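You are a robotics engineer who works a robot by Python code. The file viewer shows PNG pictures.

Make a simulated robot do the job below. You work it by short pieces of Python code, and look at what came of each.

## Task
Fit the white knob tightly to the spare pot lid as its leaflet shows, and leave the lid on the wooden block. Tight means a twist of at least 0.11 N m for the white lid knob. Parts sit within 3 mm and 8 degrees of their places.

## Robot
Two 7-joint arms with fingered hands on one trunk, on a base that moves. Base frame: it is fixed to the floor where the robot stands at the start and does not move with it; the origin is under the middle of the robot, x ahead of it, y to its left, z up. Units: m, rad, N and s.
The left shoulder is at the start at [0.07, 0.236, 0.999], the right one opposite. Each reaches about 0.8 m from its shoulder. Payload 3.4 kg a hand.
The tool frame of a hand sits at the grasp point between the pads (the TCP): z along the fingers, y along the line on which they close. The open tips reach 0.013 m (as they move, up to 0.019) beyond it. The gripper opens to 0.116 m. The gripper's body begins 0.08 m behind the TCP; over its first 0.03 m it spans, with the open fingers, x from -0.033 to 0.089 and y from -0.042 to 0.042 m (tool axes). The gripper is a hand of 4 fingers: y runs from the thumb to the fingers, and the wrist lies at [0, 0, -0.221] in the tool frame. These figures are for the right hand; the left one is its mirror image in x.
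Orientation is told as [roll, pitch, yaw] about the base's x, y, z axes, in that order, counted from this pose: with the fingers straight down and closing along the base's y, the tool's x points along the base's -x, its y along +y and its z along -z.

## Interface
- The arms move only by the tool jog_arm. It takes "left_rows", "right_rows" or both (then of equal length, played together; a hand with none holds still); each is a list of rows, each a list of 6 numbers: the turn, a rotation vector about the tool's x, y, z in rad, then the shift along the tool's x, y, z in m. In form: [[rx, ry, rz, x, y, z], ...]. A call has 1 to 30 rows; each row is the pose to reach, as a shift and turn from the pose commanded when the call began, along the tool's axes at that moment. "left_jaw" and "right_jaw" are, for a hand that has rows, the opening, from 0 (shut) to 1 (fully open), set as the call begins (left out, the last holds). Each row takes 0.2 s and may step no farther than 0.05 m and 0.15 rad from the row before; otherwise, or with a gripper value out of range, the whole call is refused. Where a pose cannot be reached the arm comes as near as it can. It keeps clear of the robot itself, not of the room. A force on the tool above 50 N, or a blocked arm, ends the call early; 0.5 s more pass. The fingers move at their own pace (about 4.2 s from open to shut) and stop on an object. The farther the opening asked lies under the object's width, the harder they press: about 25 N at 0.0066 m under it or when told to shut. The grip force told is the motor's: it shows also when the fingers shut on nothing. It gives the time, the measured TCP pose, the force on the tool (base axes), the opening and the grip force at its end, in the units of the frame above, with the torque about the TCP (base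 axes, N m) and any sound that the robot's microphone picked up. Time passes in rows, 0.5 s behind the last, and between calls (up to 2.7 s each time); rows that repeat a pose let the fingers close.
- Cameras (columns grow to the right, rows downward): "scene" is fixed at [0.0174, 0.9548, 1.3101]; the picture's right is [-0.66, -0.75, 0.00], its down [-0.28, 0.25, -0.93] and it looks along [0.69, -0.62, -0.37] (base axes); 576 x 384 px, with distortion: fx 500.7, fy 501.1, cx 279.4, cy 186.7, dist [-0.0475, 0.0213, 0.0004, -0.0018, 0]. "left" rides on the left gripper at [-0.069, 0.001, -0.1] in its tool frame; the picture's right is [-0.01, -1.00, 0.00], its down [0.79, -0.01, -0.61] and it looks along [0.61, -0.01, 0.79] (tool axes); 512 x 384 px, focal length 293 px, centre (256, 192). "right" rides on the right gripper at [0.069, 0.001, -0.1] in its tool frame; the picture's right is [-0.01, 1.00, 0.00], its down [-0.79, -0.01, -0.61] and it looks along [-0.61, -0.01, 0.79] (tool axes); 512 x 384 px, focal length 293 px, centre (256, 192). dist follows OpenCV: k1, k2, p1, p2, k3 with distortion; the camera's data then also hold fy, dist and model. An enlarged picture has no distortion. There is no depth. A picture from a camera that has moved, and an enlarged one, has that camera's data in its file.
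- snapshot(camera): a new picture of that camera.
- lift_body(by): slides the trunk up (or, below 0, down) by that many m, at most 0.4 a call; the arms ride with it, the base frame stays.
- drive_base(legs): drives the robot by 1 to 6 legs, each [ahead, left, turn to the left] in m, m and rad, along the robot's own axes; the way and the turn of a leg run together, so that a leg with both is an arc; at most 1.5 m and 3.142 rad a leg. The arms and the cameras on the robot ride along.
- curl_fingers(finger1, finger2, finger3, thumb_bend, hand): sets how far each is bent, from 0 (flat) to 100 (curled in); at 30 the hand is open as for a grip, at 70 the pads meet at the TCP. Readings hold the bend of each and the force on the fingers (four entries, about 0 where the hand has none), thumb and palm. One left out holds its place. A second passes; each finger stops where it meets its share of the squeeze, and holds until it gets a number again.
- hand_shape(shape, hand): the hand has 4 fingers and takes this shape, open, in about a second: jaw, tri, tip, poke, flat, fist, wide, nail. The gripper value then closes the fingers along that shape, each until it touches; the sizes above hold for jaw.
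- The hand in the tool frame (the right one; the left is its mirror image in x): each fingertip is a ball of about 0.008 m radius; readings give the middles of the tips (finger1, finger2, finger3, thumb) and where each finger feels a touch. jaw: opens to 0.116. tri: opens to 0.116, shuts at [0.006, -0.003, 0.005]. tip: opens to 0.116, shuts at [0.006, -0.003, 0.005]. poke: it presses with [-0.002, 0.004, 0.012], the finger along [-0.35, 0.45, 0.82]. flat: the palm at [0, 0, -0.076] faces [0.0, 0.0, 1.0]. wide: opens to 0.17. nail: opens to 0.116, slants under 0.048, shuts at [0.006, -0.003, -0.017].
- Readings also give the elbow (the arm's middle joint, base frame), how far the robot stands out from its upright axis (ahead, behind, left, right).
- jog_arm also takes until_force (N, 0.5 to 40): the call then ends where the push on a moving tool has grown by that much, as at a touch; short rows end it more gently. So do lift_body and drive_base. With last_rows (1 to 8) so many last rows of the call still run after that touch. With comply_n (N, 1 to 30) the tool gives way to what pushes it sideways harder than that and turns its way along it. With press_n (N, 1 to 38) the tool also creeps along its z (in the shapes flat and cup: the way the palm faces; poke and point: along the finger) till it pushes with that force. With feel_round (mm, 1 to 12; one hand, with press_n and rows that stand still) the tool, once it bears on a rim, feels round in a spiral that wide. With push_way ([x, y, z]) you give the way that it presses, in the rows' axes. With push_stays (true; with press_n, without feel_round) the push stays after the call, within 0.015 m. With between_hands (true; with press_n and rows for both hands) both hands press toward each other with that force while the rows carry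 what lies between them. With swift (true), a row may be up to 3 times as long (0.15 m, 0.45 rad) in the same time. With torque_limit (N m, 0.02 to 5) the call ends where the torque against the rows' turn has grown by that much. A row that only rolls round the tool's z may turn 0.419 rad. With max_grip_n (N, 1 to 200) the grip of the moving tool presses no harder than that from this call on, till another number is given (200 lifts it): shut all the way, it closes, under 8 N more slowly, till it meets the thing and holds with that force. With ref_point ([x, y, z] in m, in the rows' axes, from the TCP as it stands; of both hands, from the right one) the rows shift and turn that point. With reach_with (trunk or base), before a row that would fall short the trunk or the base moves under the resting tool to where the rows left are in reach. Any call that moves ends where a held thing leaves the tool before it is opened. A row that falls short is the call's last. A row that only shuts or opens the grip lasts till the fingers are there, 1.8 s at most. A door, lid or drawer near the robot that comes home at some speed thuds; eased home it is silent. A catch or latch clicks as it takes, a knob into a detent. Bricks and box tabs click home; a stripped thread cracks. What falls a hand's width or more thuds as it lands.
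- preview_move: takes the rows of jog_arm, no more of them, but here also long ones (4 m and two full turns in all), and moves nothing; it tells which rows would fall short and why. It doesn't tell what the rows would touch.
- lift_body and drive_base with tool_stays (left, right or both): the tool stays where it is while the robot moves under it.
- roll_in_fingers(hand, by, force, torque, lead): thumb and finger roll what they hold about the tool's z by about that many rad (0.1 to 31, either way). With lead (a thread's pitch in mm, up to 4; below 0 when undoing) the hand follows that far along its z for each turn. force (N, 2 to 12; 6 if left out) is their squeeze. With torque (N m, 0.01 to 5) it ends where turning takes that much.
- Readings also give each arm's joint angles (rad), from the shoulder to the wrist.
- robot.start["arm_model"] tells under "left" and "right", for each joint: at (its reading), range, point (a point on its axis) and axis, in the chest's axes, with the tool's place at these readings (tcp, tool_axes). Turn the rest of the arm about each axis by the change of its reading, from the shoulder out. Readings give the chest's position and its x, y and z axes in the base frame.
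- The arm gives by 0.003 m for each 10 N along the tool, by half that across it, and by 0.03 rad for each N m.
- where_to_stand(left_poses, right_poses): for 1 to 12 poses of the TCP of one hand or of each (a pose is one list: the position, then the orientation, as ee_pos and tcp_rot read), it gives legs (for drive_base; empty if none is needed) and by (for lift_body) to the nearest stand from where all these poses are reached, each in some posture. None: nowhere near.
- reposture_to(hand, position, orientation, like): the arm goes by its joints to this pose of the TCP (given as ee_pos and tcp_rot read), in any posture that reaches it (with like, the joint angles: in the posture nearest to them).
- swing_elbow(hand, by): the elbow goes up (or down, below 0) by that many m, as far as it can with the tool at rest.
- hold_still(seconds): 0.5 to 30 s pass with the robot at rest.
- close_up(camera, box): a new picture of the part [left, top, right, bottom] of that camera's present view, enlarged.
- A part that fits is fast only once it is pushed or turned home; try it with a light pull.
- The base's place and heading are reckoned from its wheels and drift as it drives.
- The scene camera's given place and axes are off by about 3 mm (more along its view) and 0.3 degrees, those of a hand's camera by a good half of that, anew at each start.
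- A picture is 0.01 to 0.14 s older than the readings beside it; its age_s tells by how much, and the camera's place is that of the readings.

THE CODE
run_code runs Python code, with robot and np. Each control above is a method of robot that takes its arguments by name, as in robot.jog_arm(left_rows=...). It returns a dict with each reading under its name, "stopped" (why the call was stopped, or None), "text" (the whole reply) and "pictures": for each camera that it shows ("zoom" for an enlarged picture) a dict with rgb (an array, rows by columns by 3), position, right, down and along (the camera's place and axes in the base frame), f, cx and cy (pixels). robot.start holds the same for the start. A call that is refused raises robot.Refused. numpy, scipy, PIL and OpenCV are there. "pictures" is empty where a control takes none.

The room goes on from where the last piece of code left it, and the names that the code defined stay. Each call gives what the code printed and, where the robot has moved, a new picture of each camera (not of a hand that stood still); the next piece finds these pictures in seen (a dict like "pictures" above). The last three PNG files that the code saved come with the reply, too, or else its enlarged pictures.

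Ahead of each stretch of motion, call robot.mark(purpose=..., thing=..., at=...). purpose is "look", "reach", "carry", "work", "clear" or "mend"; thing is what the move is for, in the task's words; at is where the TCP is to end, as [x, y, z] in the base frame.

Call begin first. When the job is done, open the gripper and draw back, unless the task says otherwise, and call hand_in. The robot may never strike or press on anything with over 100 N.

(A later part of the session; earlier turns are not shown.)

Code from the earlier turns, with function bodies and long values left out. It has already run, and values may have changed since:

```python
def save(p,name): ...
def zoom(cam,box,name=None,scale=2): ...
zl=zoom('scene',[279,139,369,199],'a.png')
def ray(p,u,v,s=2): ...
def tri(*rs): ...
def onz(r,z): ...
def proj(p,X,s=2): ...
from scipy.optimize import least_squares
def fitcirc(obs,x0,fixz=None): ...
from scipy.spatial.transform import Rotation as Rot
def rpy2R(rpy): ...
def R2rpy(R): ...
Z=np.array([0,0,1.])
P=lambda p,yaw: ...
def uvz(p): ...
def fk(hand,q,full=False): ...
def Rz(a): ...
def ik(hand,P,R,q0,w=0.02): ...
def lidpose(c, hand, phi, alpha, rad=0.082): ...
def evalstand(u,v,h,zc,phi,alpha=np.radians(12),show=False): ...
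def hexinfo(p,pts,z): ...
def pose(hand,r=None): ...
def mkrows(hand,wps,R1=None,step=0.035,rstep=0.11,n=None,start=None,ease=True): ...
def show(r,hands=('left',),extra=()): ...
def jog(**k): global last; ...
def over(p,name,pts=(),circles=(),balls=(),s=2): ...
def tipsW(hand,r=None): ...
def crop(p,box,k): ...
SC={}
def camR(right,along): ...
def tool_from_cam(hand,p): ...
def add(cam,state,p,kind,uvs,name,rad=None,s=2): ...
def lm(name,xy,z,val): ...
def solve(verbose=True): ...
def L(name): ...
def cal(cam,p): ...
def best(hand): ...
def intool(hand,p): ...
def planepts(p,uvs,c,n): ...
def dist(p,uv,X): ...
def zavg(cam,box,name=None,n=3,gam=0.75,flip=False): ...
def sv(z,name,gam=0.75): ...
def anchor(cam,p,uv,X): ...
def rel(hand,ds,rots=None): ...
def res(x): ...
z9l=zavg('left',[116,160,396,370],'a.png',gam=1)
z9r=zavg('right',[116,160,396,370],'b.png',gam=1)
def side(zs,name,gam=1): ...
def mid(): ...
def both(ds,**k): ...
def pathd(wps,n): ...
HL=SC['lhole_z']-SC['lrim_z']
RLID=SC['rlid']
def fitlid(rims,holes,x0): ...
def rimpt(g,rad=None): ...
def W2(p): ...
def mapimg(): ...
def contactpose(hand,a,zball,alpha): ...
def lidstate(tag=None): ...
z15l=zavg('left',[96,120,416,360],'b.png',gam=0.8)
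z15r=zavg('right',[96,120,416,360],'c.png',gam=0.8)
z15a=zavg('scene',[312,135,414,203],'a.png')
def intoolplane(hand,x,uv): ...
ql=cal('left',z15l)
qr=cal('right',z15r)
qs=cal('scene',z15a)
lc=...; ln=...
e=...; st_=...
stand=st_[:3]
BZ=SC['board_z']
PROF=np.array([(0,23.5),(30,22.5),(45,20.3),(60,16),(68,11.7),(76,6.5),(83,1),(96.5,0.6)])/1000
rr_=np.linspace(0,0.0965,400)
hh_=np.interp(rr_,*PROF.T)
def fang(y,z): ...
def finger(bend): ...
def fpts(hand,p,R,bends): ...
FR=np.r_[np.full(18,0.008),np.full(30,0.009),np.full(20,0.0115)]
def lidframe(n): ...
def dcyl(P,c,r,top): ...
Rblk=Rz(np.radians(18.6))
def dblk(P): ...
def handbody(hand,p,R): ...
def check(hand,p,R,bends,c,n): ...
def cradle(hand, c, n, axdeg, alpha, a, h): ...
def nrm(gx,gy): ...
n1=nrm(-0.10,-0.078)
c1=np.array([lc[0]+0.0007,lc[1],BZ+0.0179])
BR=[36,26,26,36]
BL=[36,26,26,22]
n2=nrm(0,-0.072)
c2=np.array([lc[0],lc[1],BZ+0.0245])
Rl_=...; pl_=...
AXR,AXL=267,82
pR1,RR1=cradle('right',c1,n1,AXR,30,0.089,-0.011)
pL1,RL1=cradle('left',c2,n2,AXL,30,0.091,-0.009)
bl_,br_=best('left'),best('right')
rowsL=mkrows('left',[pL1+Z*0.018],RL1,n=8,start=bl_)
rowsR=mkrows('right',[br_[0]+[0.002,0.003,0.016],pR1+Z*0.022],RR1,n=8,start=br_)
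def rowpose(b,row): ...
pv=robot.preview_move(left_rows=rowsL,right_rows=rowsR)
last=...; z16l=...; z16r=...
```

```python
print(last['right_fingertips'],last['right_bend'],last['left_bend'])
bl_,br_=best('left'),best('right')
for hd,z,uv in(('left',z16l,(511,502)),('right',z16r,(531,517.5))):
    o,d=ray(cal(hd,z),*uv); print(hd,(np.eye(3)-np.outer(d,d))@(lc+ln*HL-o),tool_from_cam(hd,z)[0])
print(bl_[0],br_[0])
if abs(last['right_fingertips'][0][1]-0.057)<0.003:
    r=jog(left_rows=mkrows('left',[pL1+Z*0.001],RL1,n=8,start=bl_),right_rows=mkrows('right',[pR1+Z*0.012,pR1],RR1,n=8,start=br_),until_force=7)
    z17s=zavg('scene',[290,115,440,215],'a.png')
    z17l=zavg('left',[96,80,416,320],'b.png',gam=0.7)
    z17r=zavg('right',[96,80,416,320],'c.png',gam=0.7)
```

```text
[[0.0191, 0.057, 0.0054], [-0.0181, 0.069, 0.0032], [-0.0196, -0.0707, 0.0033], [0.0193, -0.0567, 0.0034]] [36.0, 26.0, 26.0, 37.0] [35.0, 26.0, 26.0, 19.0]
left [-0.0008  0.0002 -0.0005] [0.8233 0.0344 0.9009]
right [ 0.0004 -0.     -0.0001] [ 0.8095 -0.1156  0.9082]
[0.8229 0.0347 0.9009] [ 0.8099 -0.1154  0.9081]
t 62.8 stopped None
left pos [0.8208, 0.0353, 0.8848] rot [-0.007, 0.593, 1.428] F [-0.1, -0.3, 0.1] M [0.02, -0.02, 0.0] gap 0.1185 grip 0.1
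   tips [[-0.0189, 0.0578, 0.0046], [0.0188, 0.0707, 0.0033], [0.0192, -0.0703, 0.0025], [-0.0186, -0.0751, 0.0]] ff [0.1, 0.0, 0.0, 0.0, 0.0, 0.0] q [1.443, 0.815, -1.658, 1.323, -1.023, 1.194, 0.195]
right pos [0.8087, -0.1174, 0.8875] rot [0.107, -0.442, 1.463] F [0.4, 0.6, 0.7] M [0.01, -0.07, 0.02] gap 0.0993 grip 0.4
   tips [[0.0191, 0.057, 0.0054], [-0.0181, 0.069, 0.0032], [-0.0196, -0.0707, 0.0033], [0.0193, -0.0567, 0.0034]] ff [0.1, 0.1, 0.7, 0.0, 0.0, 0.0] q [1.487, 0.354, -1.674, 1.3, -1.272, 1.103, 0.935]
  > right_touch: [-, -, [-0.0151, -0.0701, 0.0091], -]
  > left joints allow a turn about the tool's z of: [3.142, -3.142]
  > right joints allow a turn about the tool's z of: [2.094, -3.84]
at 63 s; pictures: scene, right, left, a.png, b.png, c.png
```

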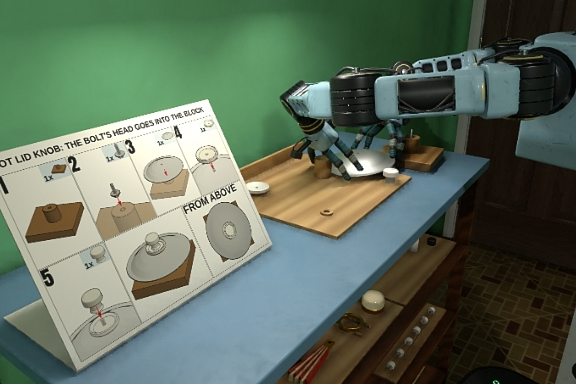

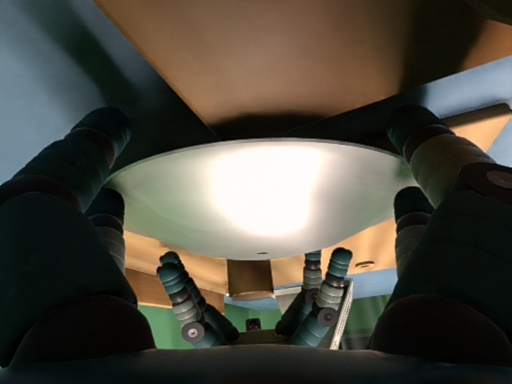

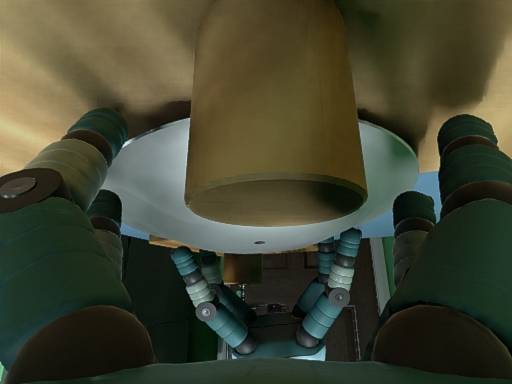

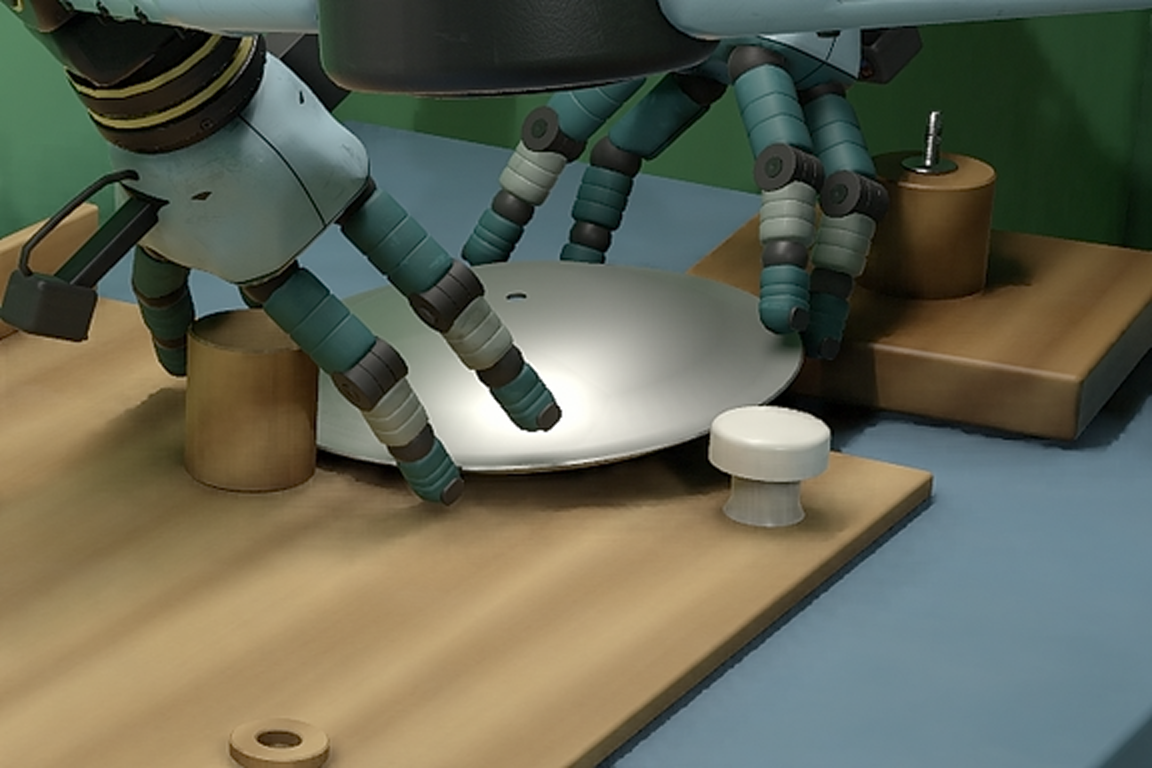

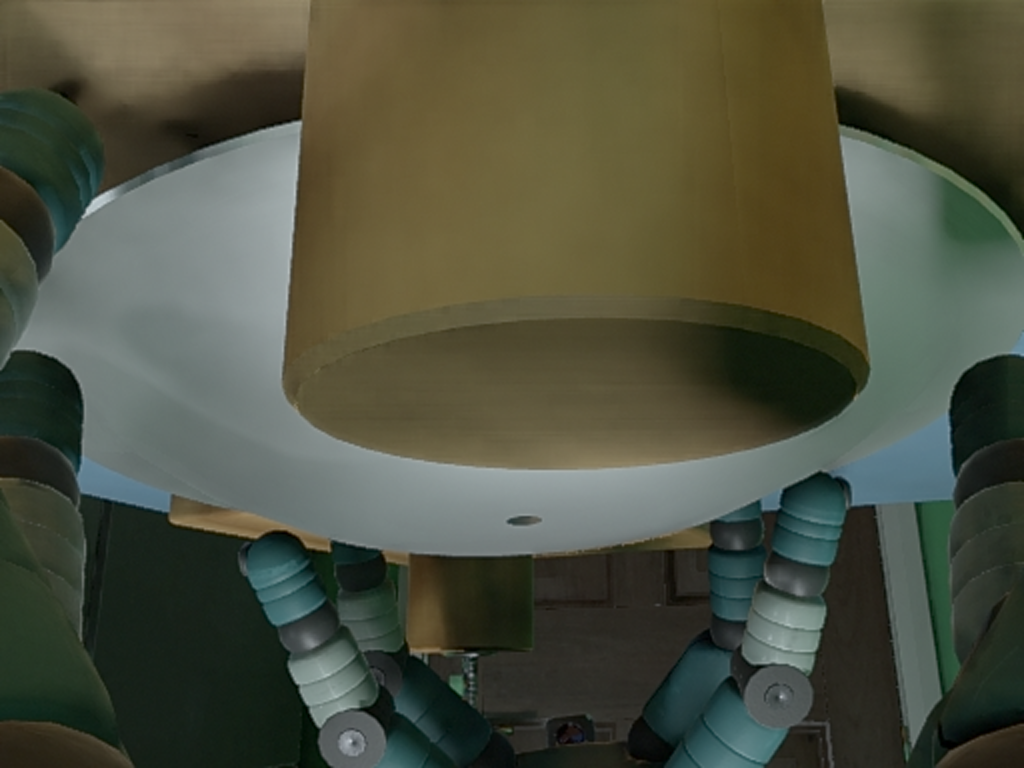

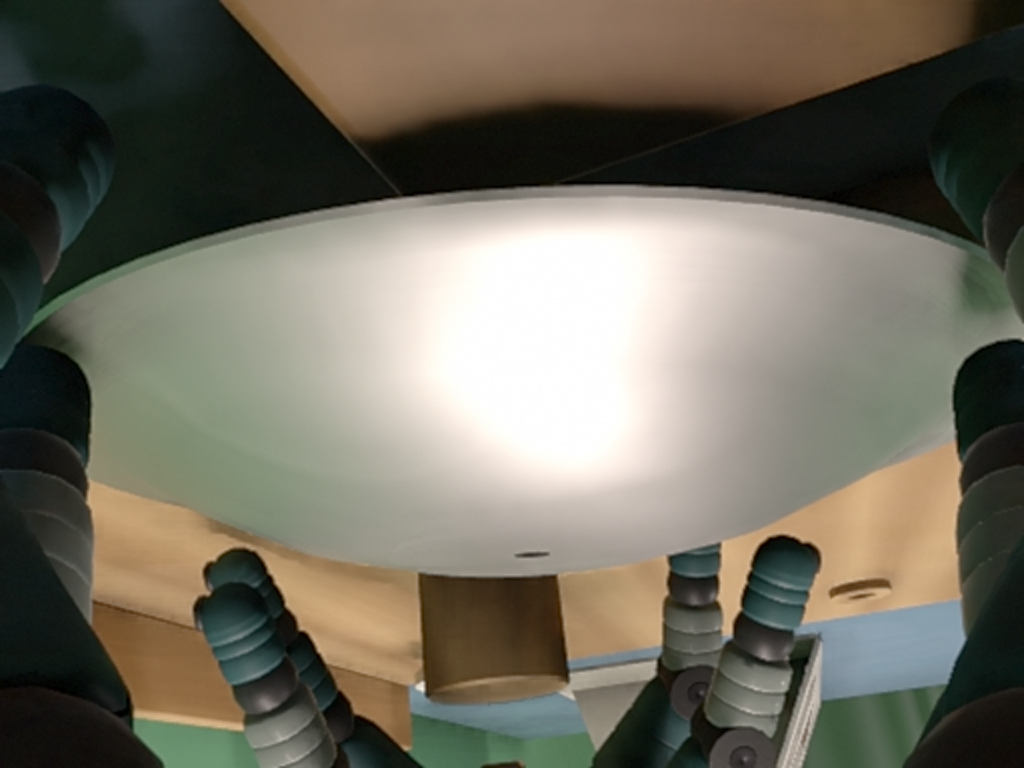

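```python
ql=cal('left',z17l); qr=cal('right',z17r); qs=cal('scene',z17s)
lc,ln=fitlid([(qs,[(320,447),(380,462),(480,470),(560,467),(640,455),(705,436),(790,383),(804,355)]),
 (ql,[(88,210),(140,180),(200,155),(298,122),(842,129),(900,150),(960,182),(1010,224)]),
 (qr,[(50,308),(100,275),(200,240),(330,210),(450,195),(600,190),(700,193),(830,207),(950,240)])],[(ql,(524,520.5)),(qr,(532,554)),(qs,(517,297))],[0.81,-0.046,0.875,0,0.1])
bl_,br_=best('left'),best('right')
check('left',*bl_,[35.5,26,26,19],lc,ln); check('right',*br_,BR,lc,ln)
for g in (48,116,234,302): print(g,(rimpt(np.radians(g))[2]-BZ)*1000)
```

```text
lid [ 0.8123 -0.042   0.8762  0.0556  0.0964] tilt 6.347926233826684 maxres 1.3615382902200934
left [0.8218 0.0343 0.8849] [-0.011  0.594  1.425]
   f1 out lid gap 3.1 s 0 ang 115 normal up 2 ball h 0.2 | over board 2.0 block 174.1 stand 18.9 knob 80.2 post 242.7
   f2 in  lid gap 10.7 s 0 ang 133 normal up -89 ball h 19.1 | over board 24.6 block 153.1 stand 36.3 knob 48.6 post 215.1
   f3 in  lid gap 15.7 s 0 ang 32 normal up -56 ball h 26.1 | over board 25.9 block 134.8 stand 31.9 knob 164.9 post 222.9
   th out lid gap 17.5 s 0 ang 43 normal up -26 ball h 11.7 | over board 7.7 block 167.8 stand 14.7 knob 176.8 post 256.9
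   body: stand 21.1 post 253.6 bolt 272.1 low z 0.916
right [ 0.8085 -0.1176  0.8877] [ 0.107 -0.442  1.464]
   f1 out lid gap 4.9 s 2 ang 235 normal up 29 ball h -7.4 | over board 13.0 block 5.5 stand 189.1 knob 92.9 post 29.7
   f2 in  lid gap 6.0 s 0 ang 217 normal up -88 ball h 14.4 | over board 32.1 block 45.2 stand 161.9 knob 59.4 post 67.4
   f3 in  lid gap -0.6 s 0 ang 317 normal up -88 ball h 7.8 | over board 18.6 block 50.6 stand 154.1 knob 173.4 post 85.7
   th out lid gap 6.9 s 7 ang 298 normal up 29 ball h -12.8 | over board 2.0 block 24.3 stand 182.6 knob 177.1 post 55.6
   body: stand 183.8 post 16.4 bolt 18.1 low z 0.934
48 6.1648361236695814
116 10.60907541856948
234 27.222314035255213
302 21.646289594776547
at 63 s; pictures: none, as the robot has not moved
```

```python
oR=np.array([np.cos(np.radians(AXR)),np.sin(np.radians(AXR)),0]); oL=np.array([np.cos(np.radians(AXL)),np.sin(np.radians(AXL)),0])
fs=(0.3,0.65,1)
r=jog(left_rows=rel('left',[(-Z*0.002)*f for f in fs]),right_rows=rel('right',[(-Z*0.0045-oR*0.002+np.array([0.0012,0,0]))*f for f in fs],[-oR*0.02*f for f in fs]),until_force=7)
z18s=zavg('scene',[290,115,440,215],'a.png')
z18l=zavg('left',[96,80,416,320],'b.png',gam=0.7)
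z18r=zavg('right',[96,80,416,320],'c.png',gam=0.7)
```

```text
t 64.9 stopped None
left pos [0.8215, 0.0348, 0.8828] rot [-0.006, 0.593, 1.428] F [0.1, 0.7, 3.1] M [0.09, 0.16, -0.02] gap 0.1172 grip 1.7
   tips [[-0.0185, 0.0575, 0.0053], [0.0188, 0.0707, 0.0033], [0.0192, -0.0703, 0.0025], [-0.0186, -0.0751, 0.0]] ff [2.7, 0.0, 0.1, 0.0, 0.0, 0.0] q [1.438, 0.81, -1.658, 1.309, -1.021, 1.196, 0.188]
right pos [0.8099, -0.1158, 0.8841] rot [0.125, -0.442, 1.456] F [-1.5, 1.0, 3.6] M [0.08, -0.12, 0.08] gap 0.0993 grip 2.3
   tips [[0.0191, 0.057, 0.0054], [-0.0189, 0.0685, 0.0042], [-0.0181, -0.0711, 0.0017], [0.0193, -0.0567, 0.0034]] ff [0.0, 1.1, 2.7, 0.0, 0.0, 0.0] q [1.477, 0.332, -1.669, 1.257, -1.257, 1.119, 0.915]
  > left_touch: [[-0.0226, 0.063, 0.0122], -, -, -]
  > right_touch: [-, [-0.0148, 0.0687, 0.0107], [-0.0149, -0.0717, 0.0067], -]
  > left joints allow a turn about the tool's z of: [3.142, -3.142]
  > right joints allow a turn about the tool's z of: [2.618, -3.84]
at 65 s; pictures: scene, right, a.png, b.png, c.png
```

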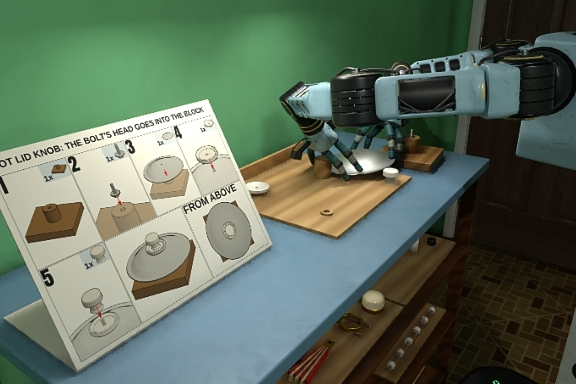

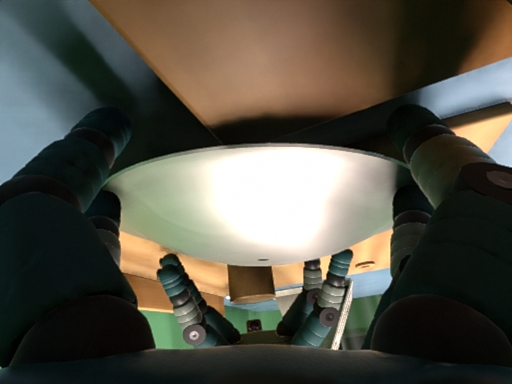

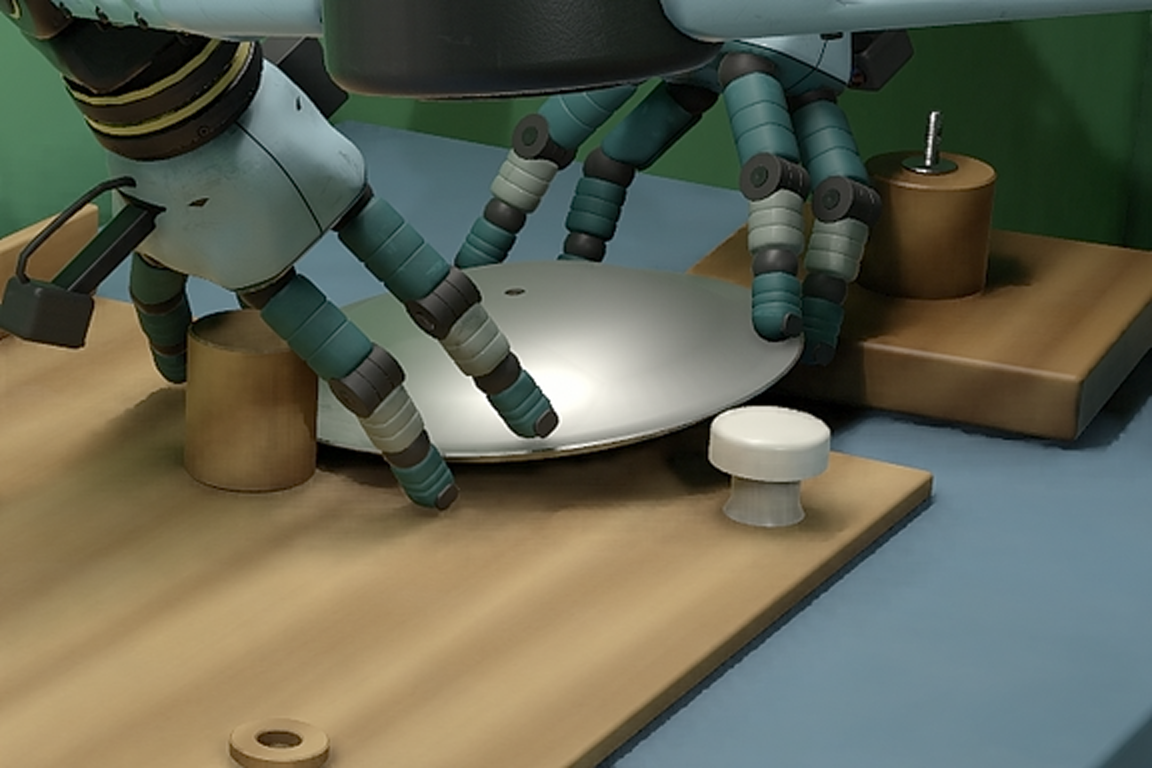

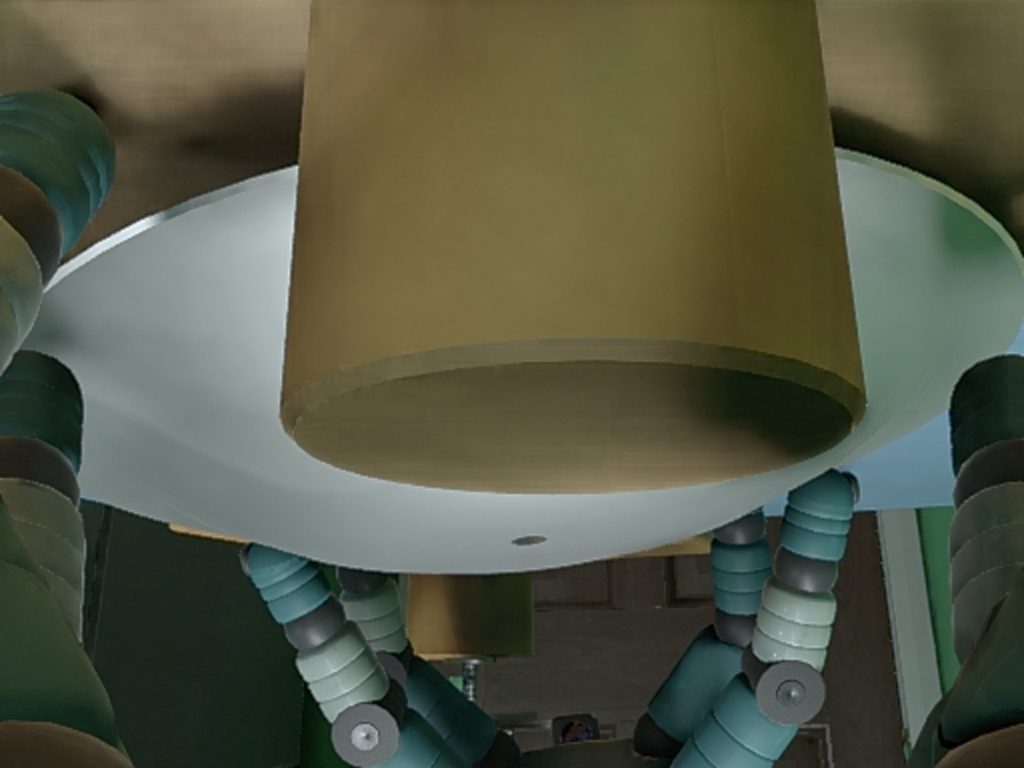

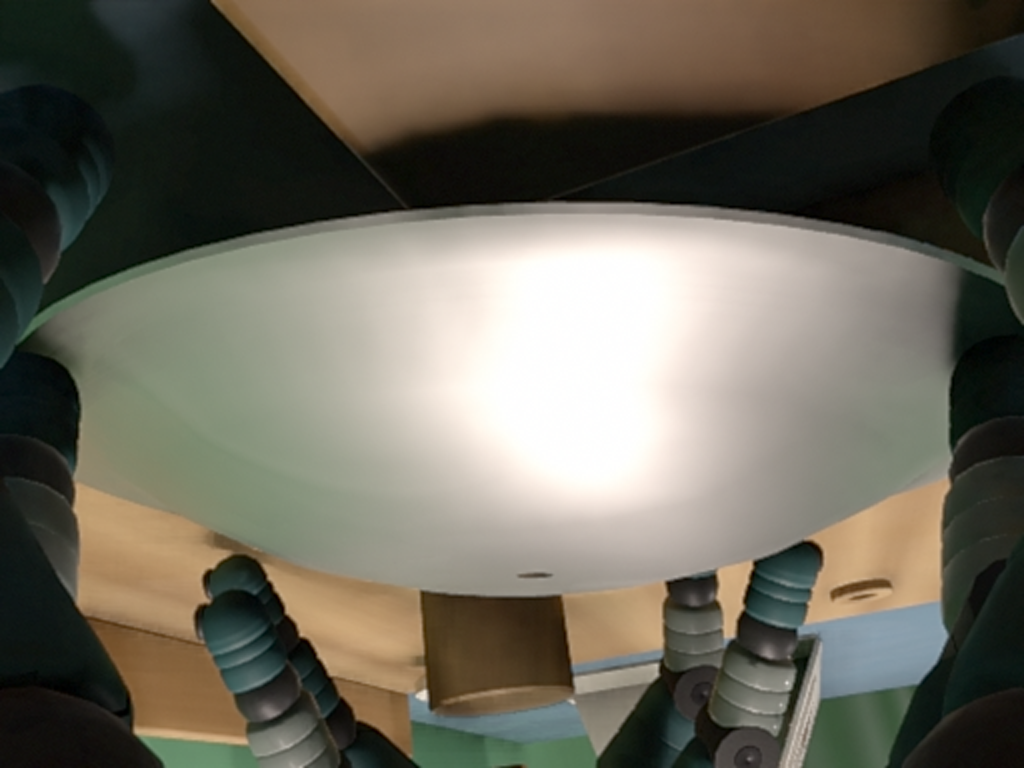

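```python
ql=cal('left',z18l); qr=cal('right',z18r); qs=cal('scene',z18s)
lc,ln=fitlid([(qs,[(320,443),(380,455),(480,458),(560,450),(640,434),(705,415),(780,372),(804,340)]),
 (ql,[(60,272),(100,245),(160,216),(230,188),(296,170),(838,153),(900,171),(960,198),(1010,242)]),
 (qr,[(50,312),(100,283),(200,250),(330,223),(450,211),(600,206),(700,211),(830,227),(950,258)])],[(ql,(529,541)),(qr,(534.5,575)),(qs,(515,292))],[0.81,-0.046,0.875,0,0.1])
bl_,br_=best('left'),best('right')
for g in (48,116,234,302): print(g,(rimpt(np.radians(g))[2]-BZ)*1000)
check('left',*bl_,[36,26,26,19],lc,ln); check('right',*br_,BR,lc,ln)
dL=-oL*0.0125+Z*0.0015; dR=-oR*0.007+Z*0.0015
check('left',bl_[0]+dL,bl_[1],[36,26,26,19],lc,ln); check('right',br_[0]+dR,br_[1],BR,lc,ln)
if rimpt(np.radians(116))[2]-BZ>0.0135:
    fs=(0.15,0.35,0.58,0.8,0.93,1,1,1)
    r=jog(left_rows=rel('left',[dL*[f,f,min(1,f*5)] for f in fs]),right_rows=rel('right',[dR*[f,f,f**3] for f in fs]))
    z19s=zavg('scene',[290,115,440,215],'a.png')
```

```text
lid [ 0.8117 -0.0414  0.8778  0.1133  0.0896] tilt 8.21712645532269 maxres 1.6377633080810168
48 4.661001587157876
116 15.289124374707974
234 31.561784569928086
302 19.805603272869178
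left [0.8221 0.0352 0.8826] [-0.007  0.593  1.427]
   f1 out lid gap 4.7 s 1 ang 114 normal up 29 ball h -6.6 | over board -0.1 block 174.6 stand 17.5 knob 81.6 post 243.6
   f2 in  lid gap 3.0 s 0 ang 133 normal up -88 ball h 11.3 | over board 22.5 block 153.7 stand 34.2 knob 49.5 post 216.0
   f3 in  lid gap 15.7 s 0 ang 32 normal up -56 ball h 25.9 | over board 23.3 block 135.6 stand 29.9 knob 164.8 post 224.0
   th out lid gap 18.5 s 0 ang 43 normal up -26 ball h 12.1 | over board 5.1 block 168.8 stand 13.5 knob 177.1 post 258.0
   body: stand 19.4 post 254.1 bolt 272.8 low z 0.914
right [ 0.8093 -0.1157  0.8849] [ 0.127 -0.44   1.457]
   f1 out lid gap 5.6 s 9 ang 236 normal up 28 ball h -13.5 | over board 11.3 block 6.1 stand 187.1 knob 91.6 post 30.2
   f2 in  lid gap -0.8 s 0 ang 216 normal up -89 ball h 7.6 | over board 30.5 block 45.6 stand 159.8 knob 58.2 post 68.1
   f3 in  lid gap -1.8 s 0 ang 318 normal up -89 ball h 6.6 | over board 14.5 block 50.5 stand 152.3 knob 172.7 post 86.9
   th out lid gap 7.0 s 9 ang 299 normal up 28 ball h -14.3 | over board -1.8 block 24.9 stand 180.7 knob 176.4 post 57.0
   body: stand 180.9 post 14.1 bolt 19.4 low z 0.931
left [0.8204 0.0228 0.8841] [-0.007  0.593  1.427]
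   f1 out lid gap -4.7 s 6 ang 117 normal up 30 ball h -6.4 | over board 1.4 block 163.4 stand 17.0 knob 71.6 post 231.2
   f2 in  lid gap 1.9 s 0 ang 139 normal up -51 ball h 11.5 | over board 24.0 block 142.7 stand 39.4 knob 40.5 post 203.9
   f3 in  lid gap 11.7 s 0 ang 26 normal up -57 ball h 26.1 | over board 24.8 block 124.1 stand 35.7 knob 159.2 post 212.2
   th out lid gap 10.7 s 0 ang 38 normal up -39 ball h 12.3 | over board 6.6 block 157.0 stand 13.2 knob 169.6 post 246.1
   body: stand 19.1 post 242.1 bolt 260.5 low z 0.915
right [ 0.8097 -0.1087  0.8864] [ 0.127 -0.44   1.457]
   f1 out lid gap -0.4 s 9 ang 234 normal up 33 ball h -11.3 | over board 12.8 block 12.6 stand 180.5 knob 85.7 post 37.1
   f2 in  lid gap 0.5 s 0 ang 213 normal up -50 ball h 9.8 | over board 32.0 block 51.5 stand 153.5 knob 53.0 post 75.0
   f3 in  lid gap 0.2 s 0 ang 322 normal up -88 ball h 8.7 | over board 16.0 block 53.5 stand 145.7 knob 169.9 post 92.6
   th out lid gap 0.8 s 10 ang 301 normal up 28 ball h -12.2 | over board -0.3 block 27.7 stand 173.8 knob 173.0 post 61.7
   body: stand 174.7 post 15.4 bolt 18.9 low z 0.933
t 67.2 stopped None
left pos [0.8204, 0.0229, 0.8825] rot [-0.011, 0.594, 1.422] F [0.1, 2.2, 0.6] M [-0.08, -0.03, -0.11] gap 0.1174 grip 1.5
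   tips [[-0.0193, 0.0567, 0.0037], [0.0188, 0.0707, 0.0033], [0.0192, -0.0703, 0.0025], [-0.0186, -0.0751, 0.0]] ff [2.6, 0.9, 0.0, 0.1, 0.0, 0.0] q [1.442, 0.796, -1.658, 1.332, -1.031, 1.18, 0.216]
right pos [0.8112, -0.1079, 0.8855] rot [0.13, -0.438, 1.452] F [0.3, -0.8, 2.6] M [0.05, -0.04, 0.04] gap 0.1005 grip 1.0
   tips [[0.0186, 0.0573, 0.0042], [-0.0184, 0.0718, 0.0021], [-0.0188, -0.0695, 0.0027], [0.0193, -0.0567, 0.0034]] ff [0.8, 1.1, 1.8, 0.1, 0.1, 0.1] q [1.477, 0.307, -1.669, 1.236, -1.257, 1.121, 0.923]
  > left_mean force: [-1.19, 2.34, 0.34]
  > left_touch: [[-0.0127, 0.0529, -0.0012], [0.0148, 0.0737, 0.0087], -, -]
  > right_mean force: [0.48, -2.16, 1.78]
  > right_touch: [[0.0118, 0.0542, -0.0067], [-0.0147, 0.0705, 0.0081], [-0.0164, -0.0685, 0.0088], -]
  > left joints allow a turn about the tool's z of: [3.316, -3.142]
  > right joints allow a turn about the tool's z of: [2.618, -3.84]
at 67 s; pictures: scene, right, left, a.png
```

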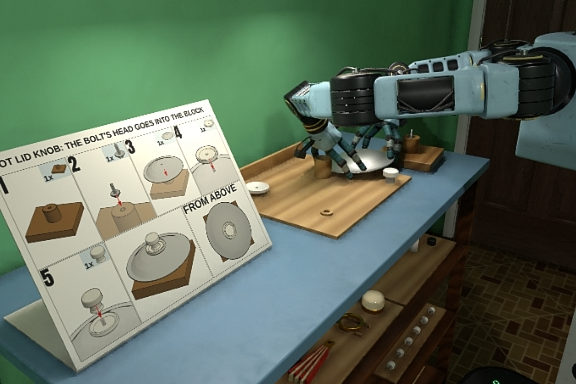

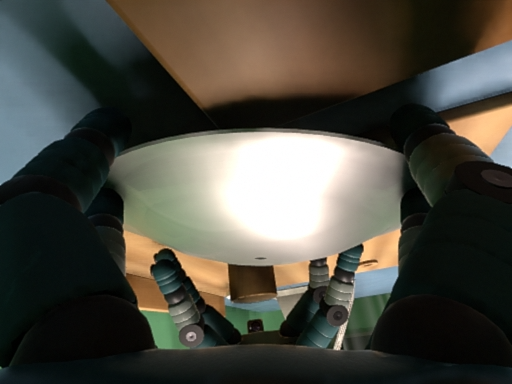

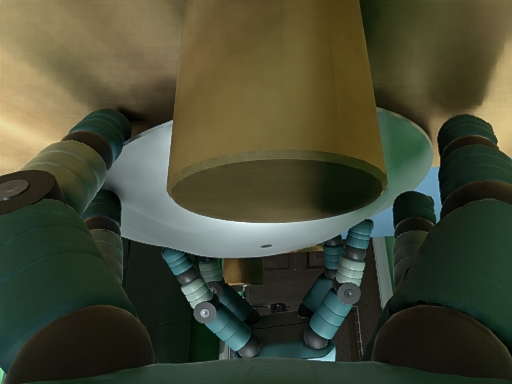

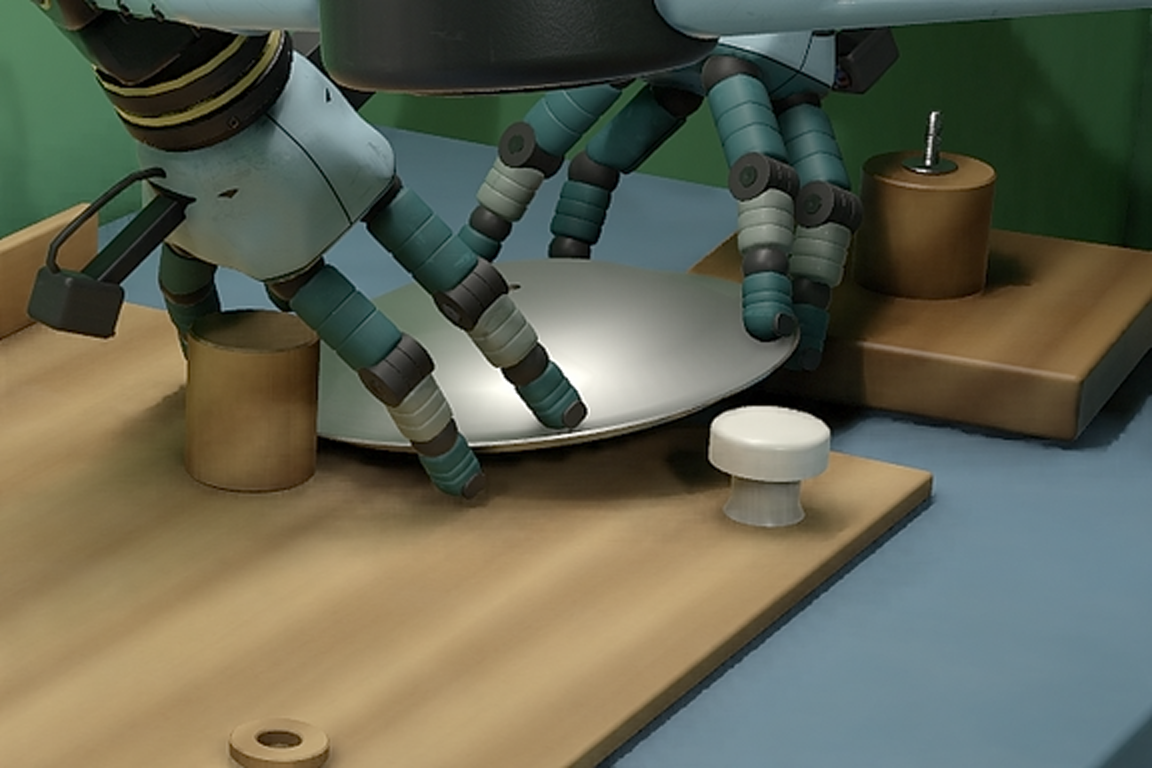

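```python
z19l=zavg('left',[76,60,476,360],'b.png',gam=0.7)
z19r=zavg('right',[96,80,416,320],'c.png',gam=0.7)
```

```text
at 67 s; pictures: b.png, c.png
```

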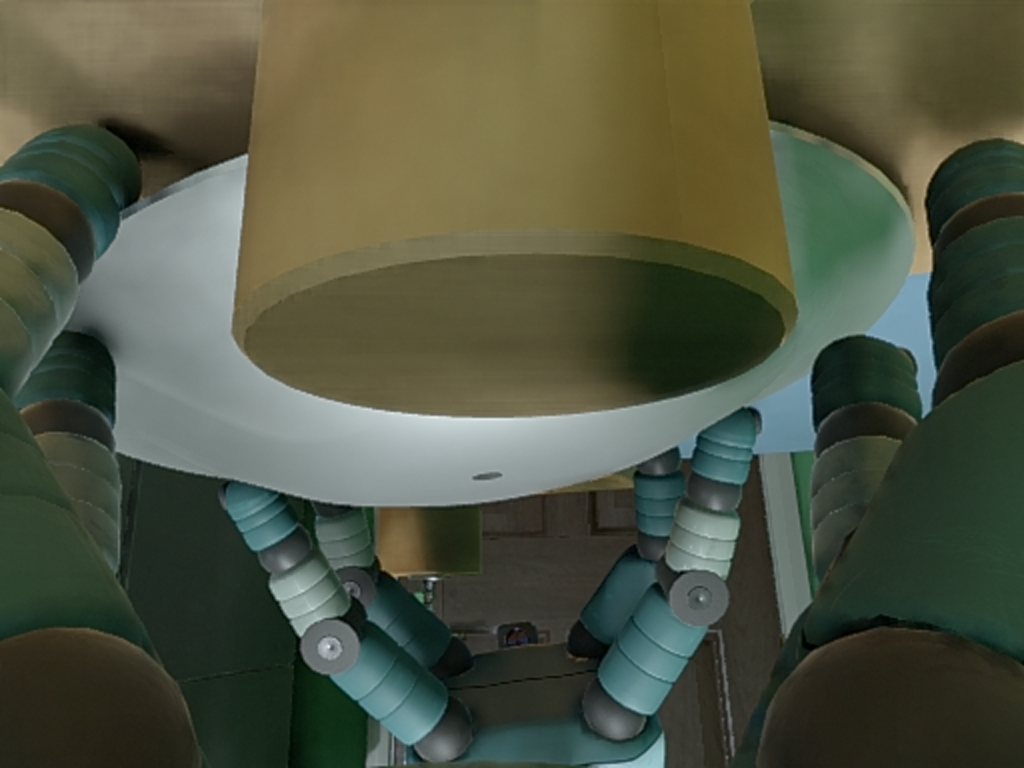

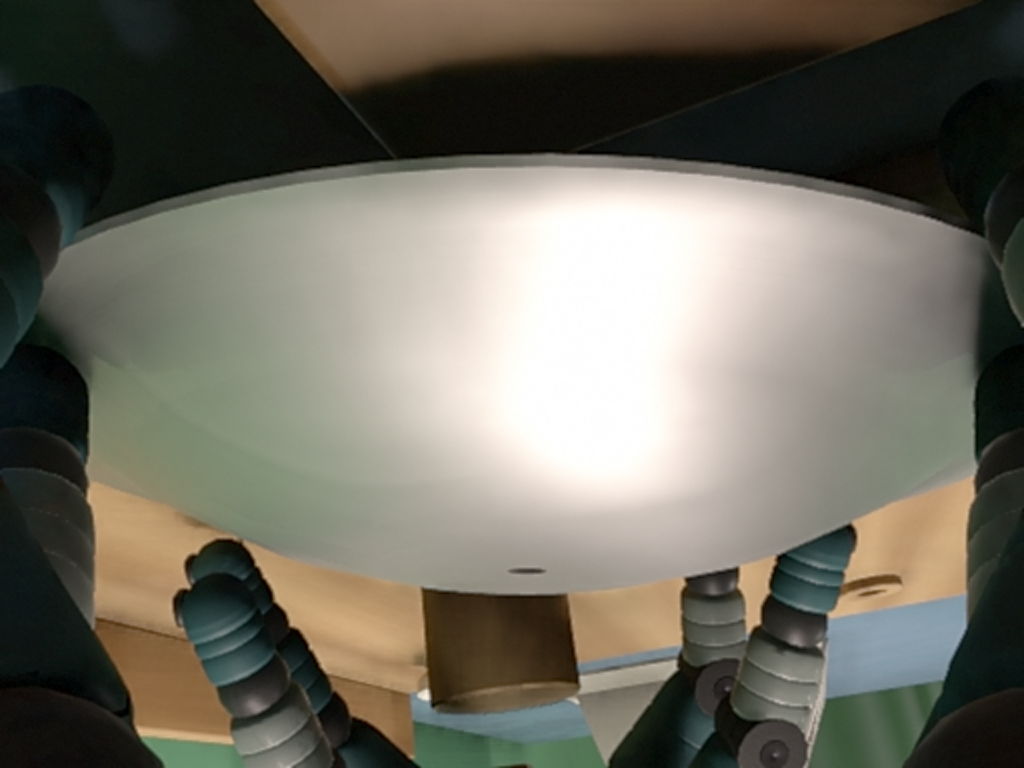

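```python
ql=cal('left',z19l); qr=cal('right',z19r); qs=cal('scene',z19s)
lc,ln=fitlid([(qs,[(320,436),(380,445),(480,446),(560,439),(640,424),(705,405),(770,370),(799,338)]),
 (ql,[(125,213),(180,184),(245,156),(772,125),(830,146),(880,177),(908,215),(912,262),(875,325)]),
 (qr,[(80,235),(130,216),(200,196),(330,172),(450,161),(600,159),(700,165),(830,185),(950,220)])],[(ql,(487,476)),(qr,(526,571))],[0.81,-0.046,0.875,0,0.1])
bl_,br_=best('left'),best('right')
for g in (48,116,234,302): print(g,(rimpt(np.radians(g))[2]-BZ)*1000)
check('left',*bl_,[36,26,26,20],lc,ln); check('right',*br_,BR,lc,ln)
c3=np.array([lc[0],lc[1]-0.001,BZ+0.0275])
pl3,Rl3=cradle('left',c3,n2,AXL,30,0.0765,-0.0105); pr3,Rr3=cradle('right',c3,n2,AXR,30,0.0765,-0.0105)
print(pl3-bl_[0],pr3-br_[0])
def blend(b,p1,R1,fxy,fz):
    rv=Rot.from_matrix(b[1].T@R1).as_rotvec(); d=p1-b[0]
    return [[*map(float,rv*g),*map(float,b[1].T@(d*[f,f,g]))] for f,g in zip(fxy,fz)]
fxy=[0.3,0.6,0.85,1,1,1,1,1,1,1,1,1]; fz=[0,0.02,0.08,0.2,0.36,0.54,0.72,0.87,0.96,1,1,1]
if np.linalg.norm(pl3-bl_[0])<0.012 and np.linalg.norm(pr3-br_[0])<0.014:
    r=jog(left_rows=blend(bl_,pl3,Rl3,fxy,fz),right_rows=blend(br_,pr3,Rr3,fxy,fz))
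    z20s=zavg('scene',[290,115,440,215],'a.png')
    z20l=zavg('left',[56,60,456,360],'b.png',gam=0.7)
    z20r=zavg('right',[96,80,416,320],'c.png',gam=0.7)
```

```text
lid [ 0.8147 -0.0422  0.8785  0.1233  0.075 ] tilt 8.214608458805314 maxres 1.3683129757091117
48 5.68076762941172
116 17.61256956421797
234 31.650921470551594
302 18.73965682957479
left [0.821  0.0229 0.8833] [-0.009  0.593  1.422]
   f1 out lid gap -1.4 s 8 ang 118 normal up 31 ball h -9.8 | over board 0.5 block 163.4 stand 15.8 knob 72.4 post 231.5
   f2 in  lid gap -0.1 s 0 ang 140 normal up -88 ball h 8.4 | over board 23.1 block 142.7 stand 38.3 knob 41.1 post 204.2
   f3 in  lid gap 9.6 s 0 ang 27 normal up -56 ball h 24.8 | over board 24.1 block 124.1 stand 35.5 knob 159.3 post 212.2
   th out lid gap 7.6 s 0 ang 40 normal up -38 ball h 10.0 | over board 5.5 block 156.4 stand 13.0 knob 170.0 post 245.5
   body: stand 18.2 post 242.1 bolt 260.6 low z 0.914
right [ 0.811  -0.1078  0.8847] [ 0.13  -0.436  1.453]
   f1 out lid gap -0.4 s 11 ang 233 normal up 31 ball h -13.0 | over board 11.3 block 12.5 stand 179.1 knob 85.5 post 37.5
   f2 in  lid gap -1.3 s 0 ang 211 normal up -50 ball h 7.5 | over board 30.5 block 51.0 stand 151.9 knob 52.8 post 75.4
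   f3 in  lid gap -1.6 s 0 ang 322 normal up -48 ball h 7.5 | over board 14.0 block 54.2 stand 145.5 knob 170.0 post 93.5
   th out lid gap -0.7 s 12 ang 300 normal up 25 ball h -13.0 | over board -2.1 block 28.7 stand 173.4 knob 173.6 post 62.7
   body: stand 173.1 post 14.4 bolt 20.1 low z 0.931
[ 0.0023 -0.004   0.0027] [0.0004 0.0026 0.0102]
t 68.3 stopped stopped in row 2 (left hand): the held thing left the tool; the commanded pose is now the measured one
left pos [0.8211, 0.0219, 0.883] rot [-0.011, 0.594, 1.422] F [-0.8, 2.0, -1.4] M [-0.03, -0.07, -0.08] gap 0.1184 grip 1.2
   tips [[-0.0193, 0.0567, 0.0037], [0.0188, 0.0707, 0.0033], [0.0192, -0.0703, 0.0025], [-0.0186, -0.0751, 0.0]] ff [2.2, 0.0, 0.0, 0.1, 0.0, 0.1] q [1.44, 0.794, -1.658, 1.33, -1.031, 1.178, 0.215]
right pos [0.8114, -0.1082, 0.8861] rot [0.132, -0.438, 1.45] F [0.7, -0.8, 2.4] M [0.08, 0.0, 0.01] gap 0.1002 grip 3.2
   tips [[0.0195, 0.0581, 0.0046], [-0.0188, 0.0681, 0.0039], [-0.0197, -0.071, 0.0032], [0.0193, -0.0567, 0.0034]] ff [0.6, 3.0, 2.6, 0.0, 0.7, 0.1] q [1.477, 0.305, -1.667, 1.232, -1.253, 1.124, 0.92]
  > left_touch: [[-0.0138, 0.0545, -0.0009], -, -, -]
  > right_touch: [[0.0113, 0.0533, -0.0041], [-0.0171, 0.0649, 0.0086], [-0.0167, -0.0677, 0.009], [0.0124, -0.0539, -0.0043]]
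  > left joints allow a turn about the tool's z of: [3.316, -3.142]
  > right joints allow a turn about the tool's z of: [2.618, -3.84]
  > stopped in row 2 (left hand): the held thing left the tool; the commanded pose is now the measured one
at 68 s; pictures: scene, a.png, b.png, c.png
```

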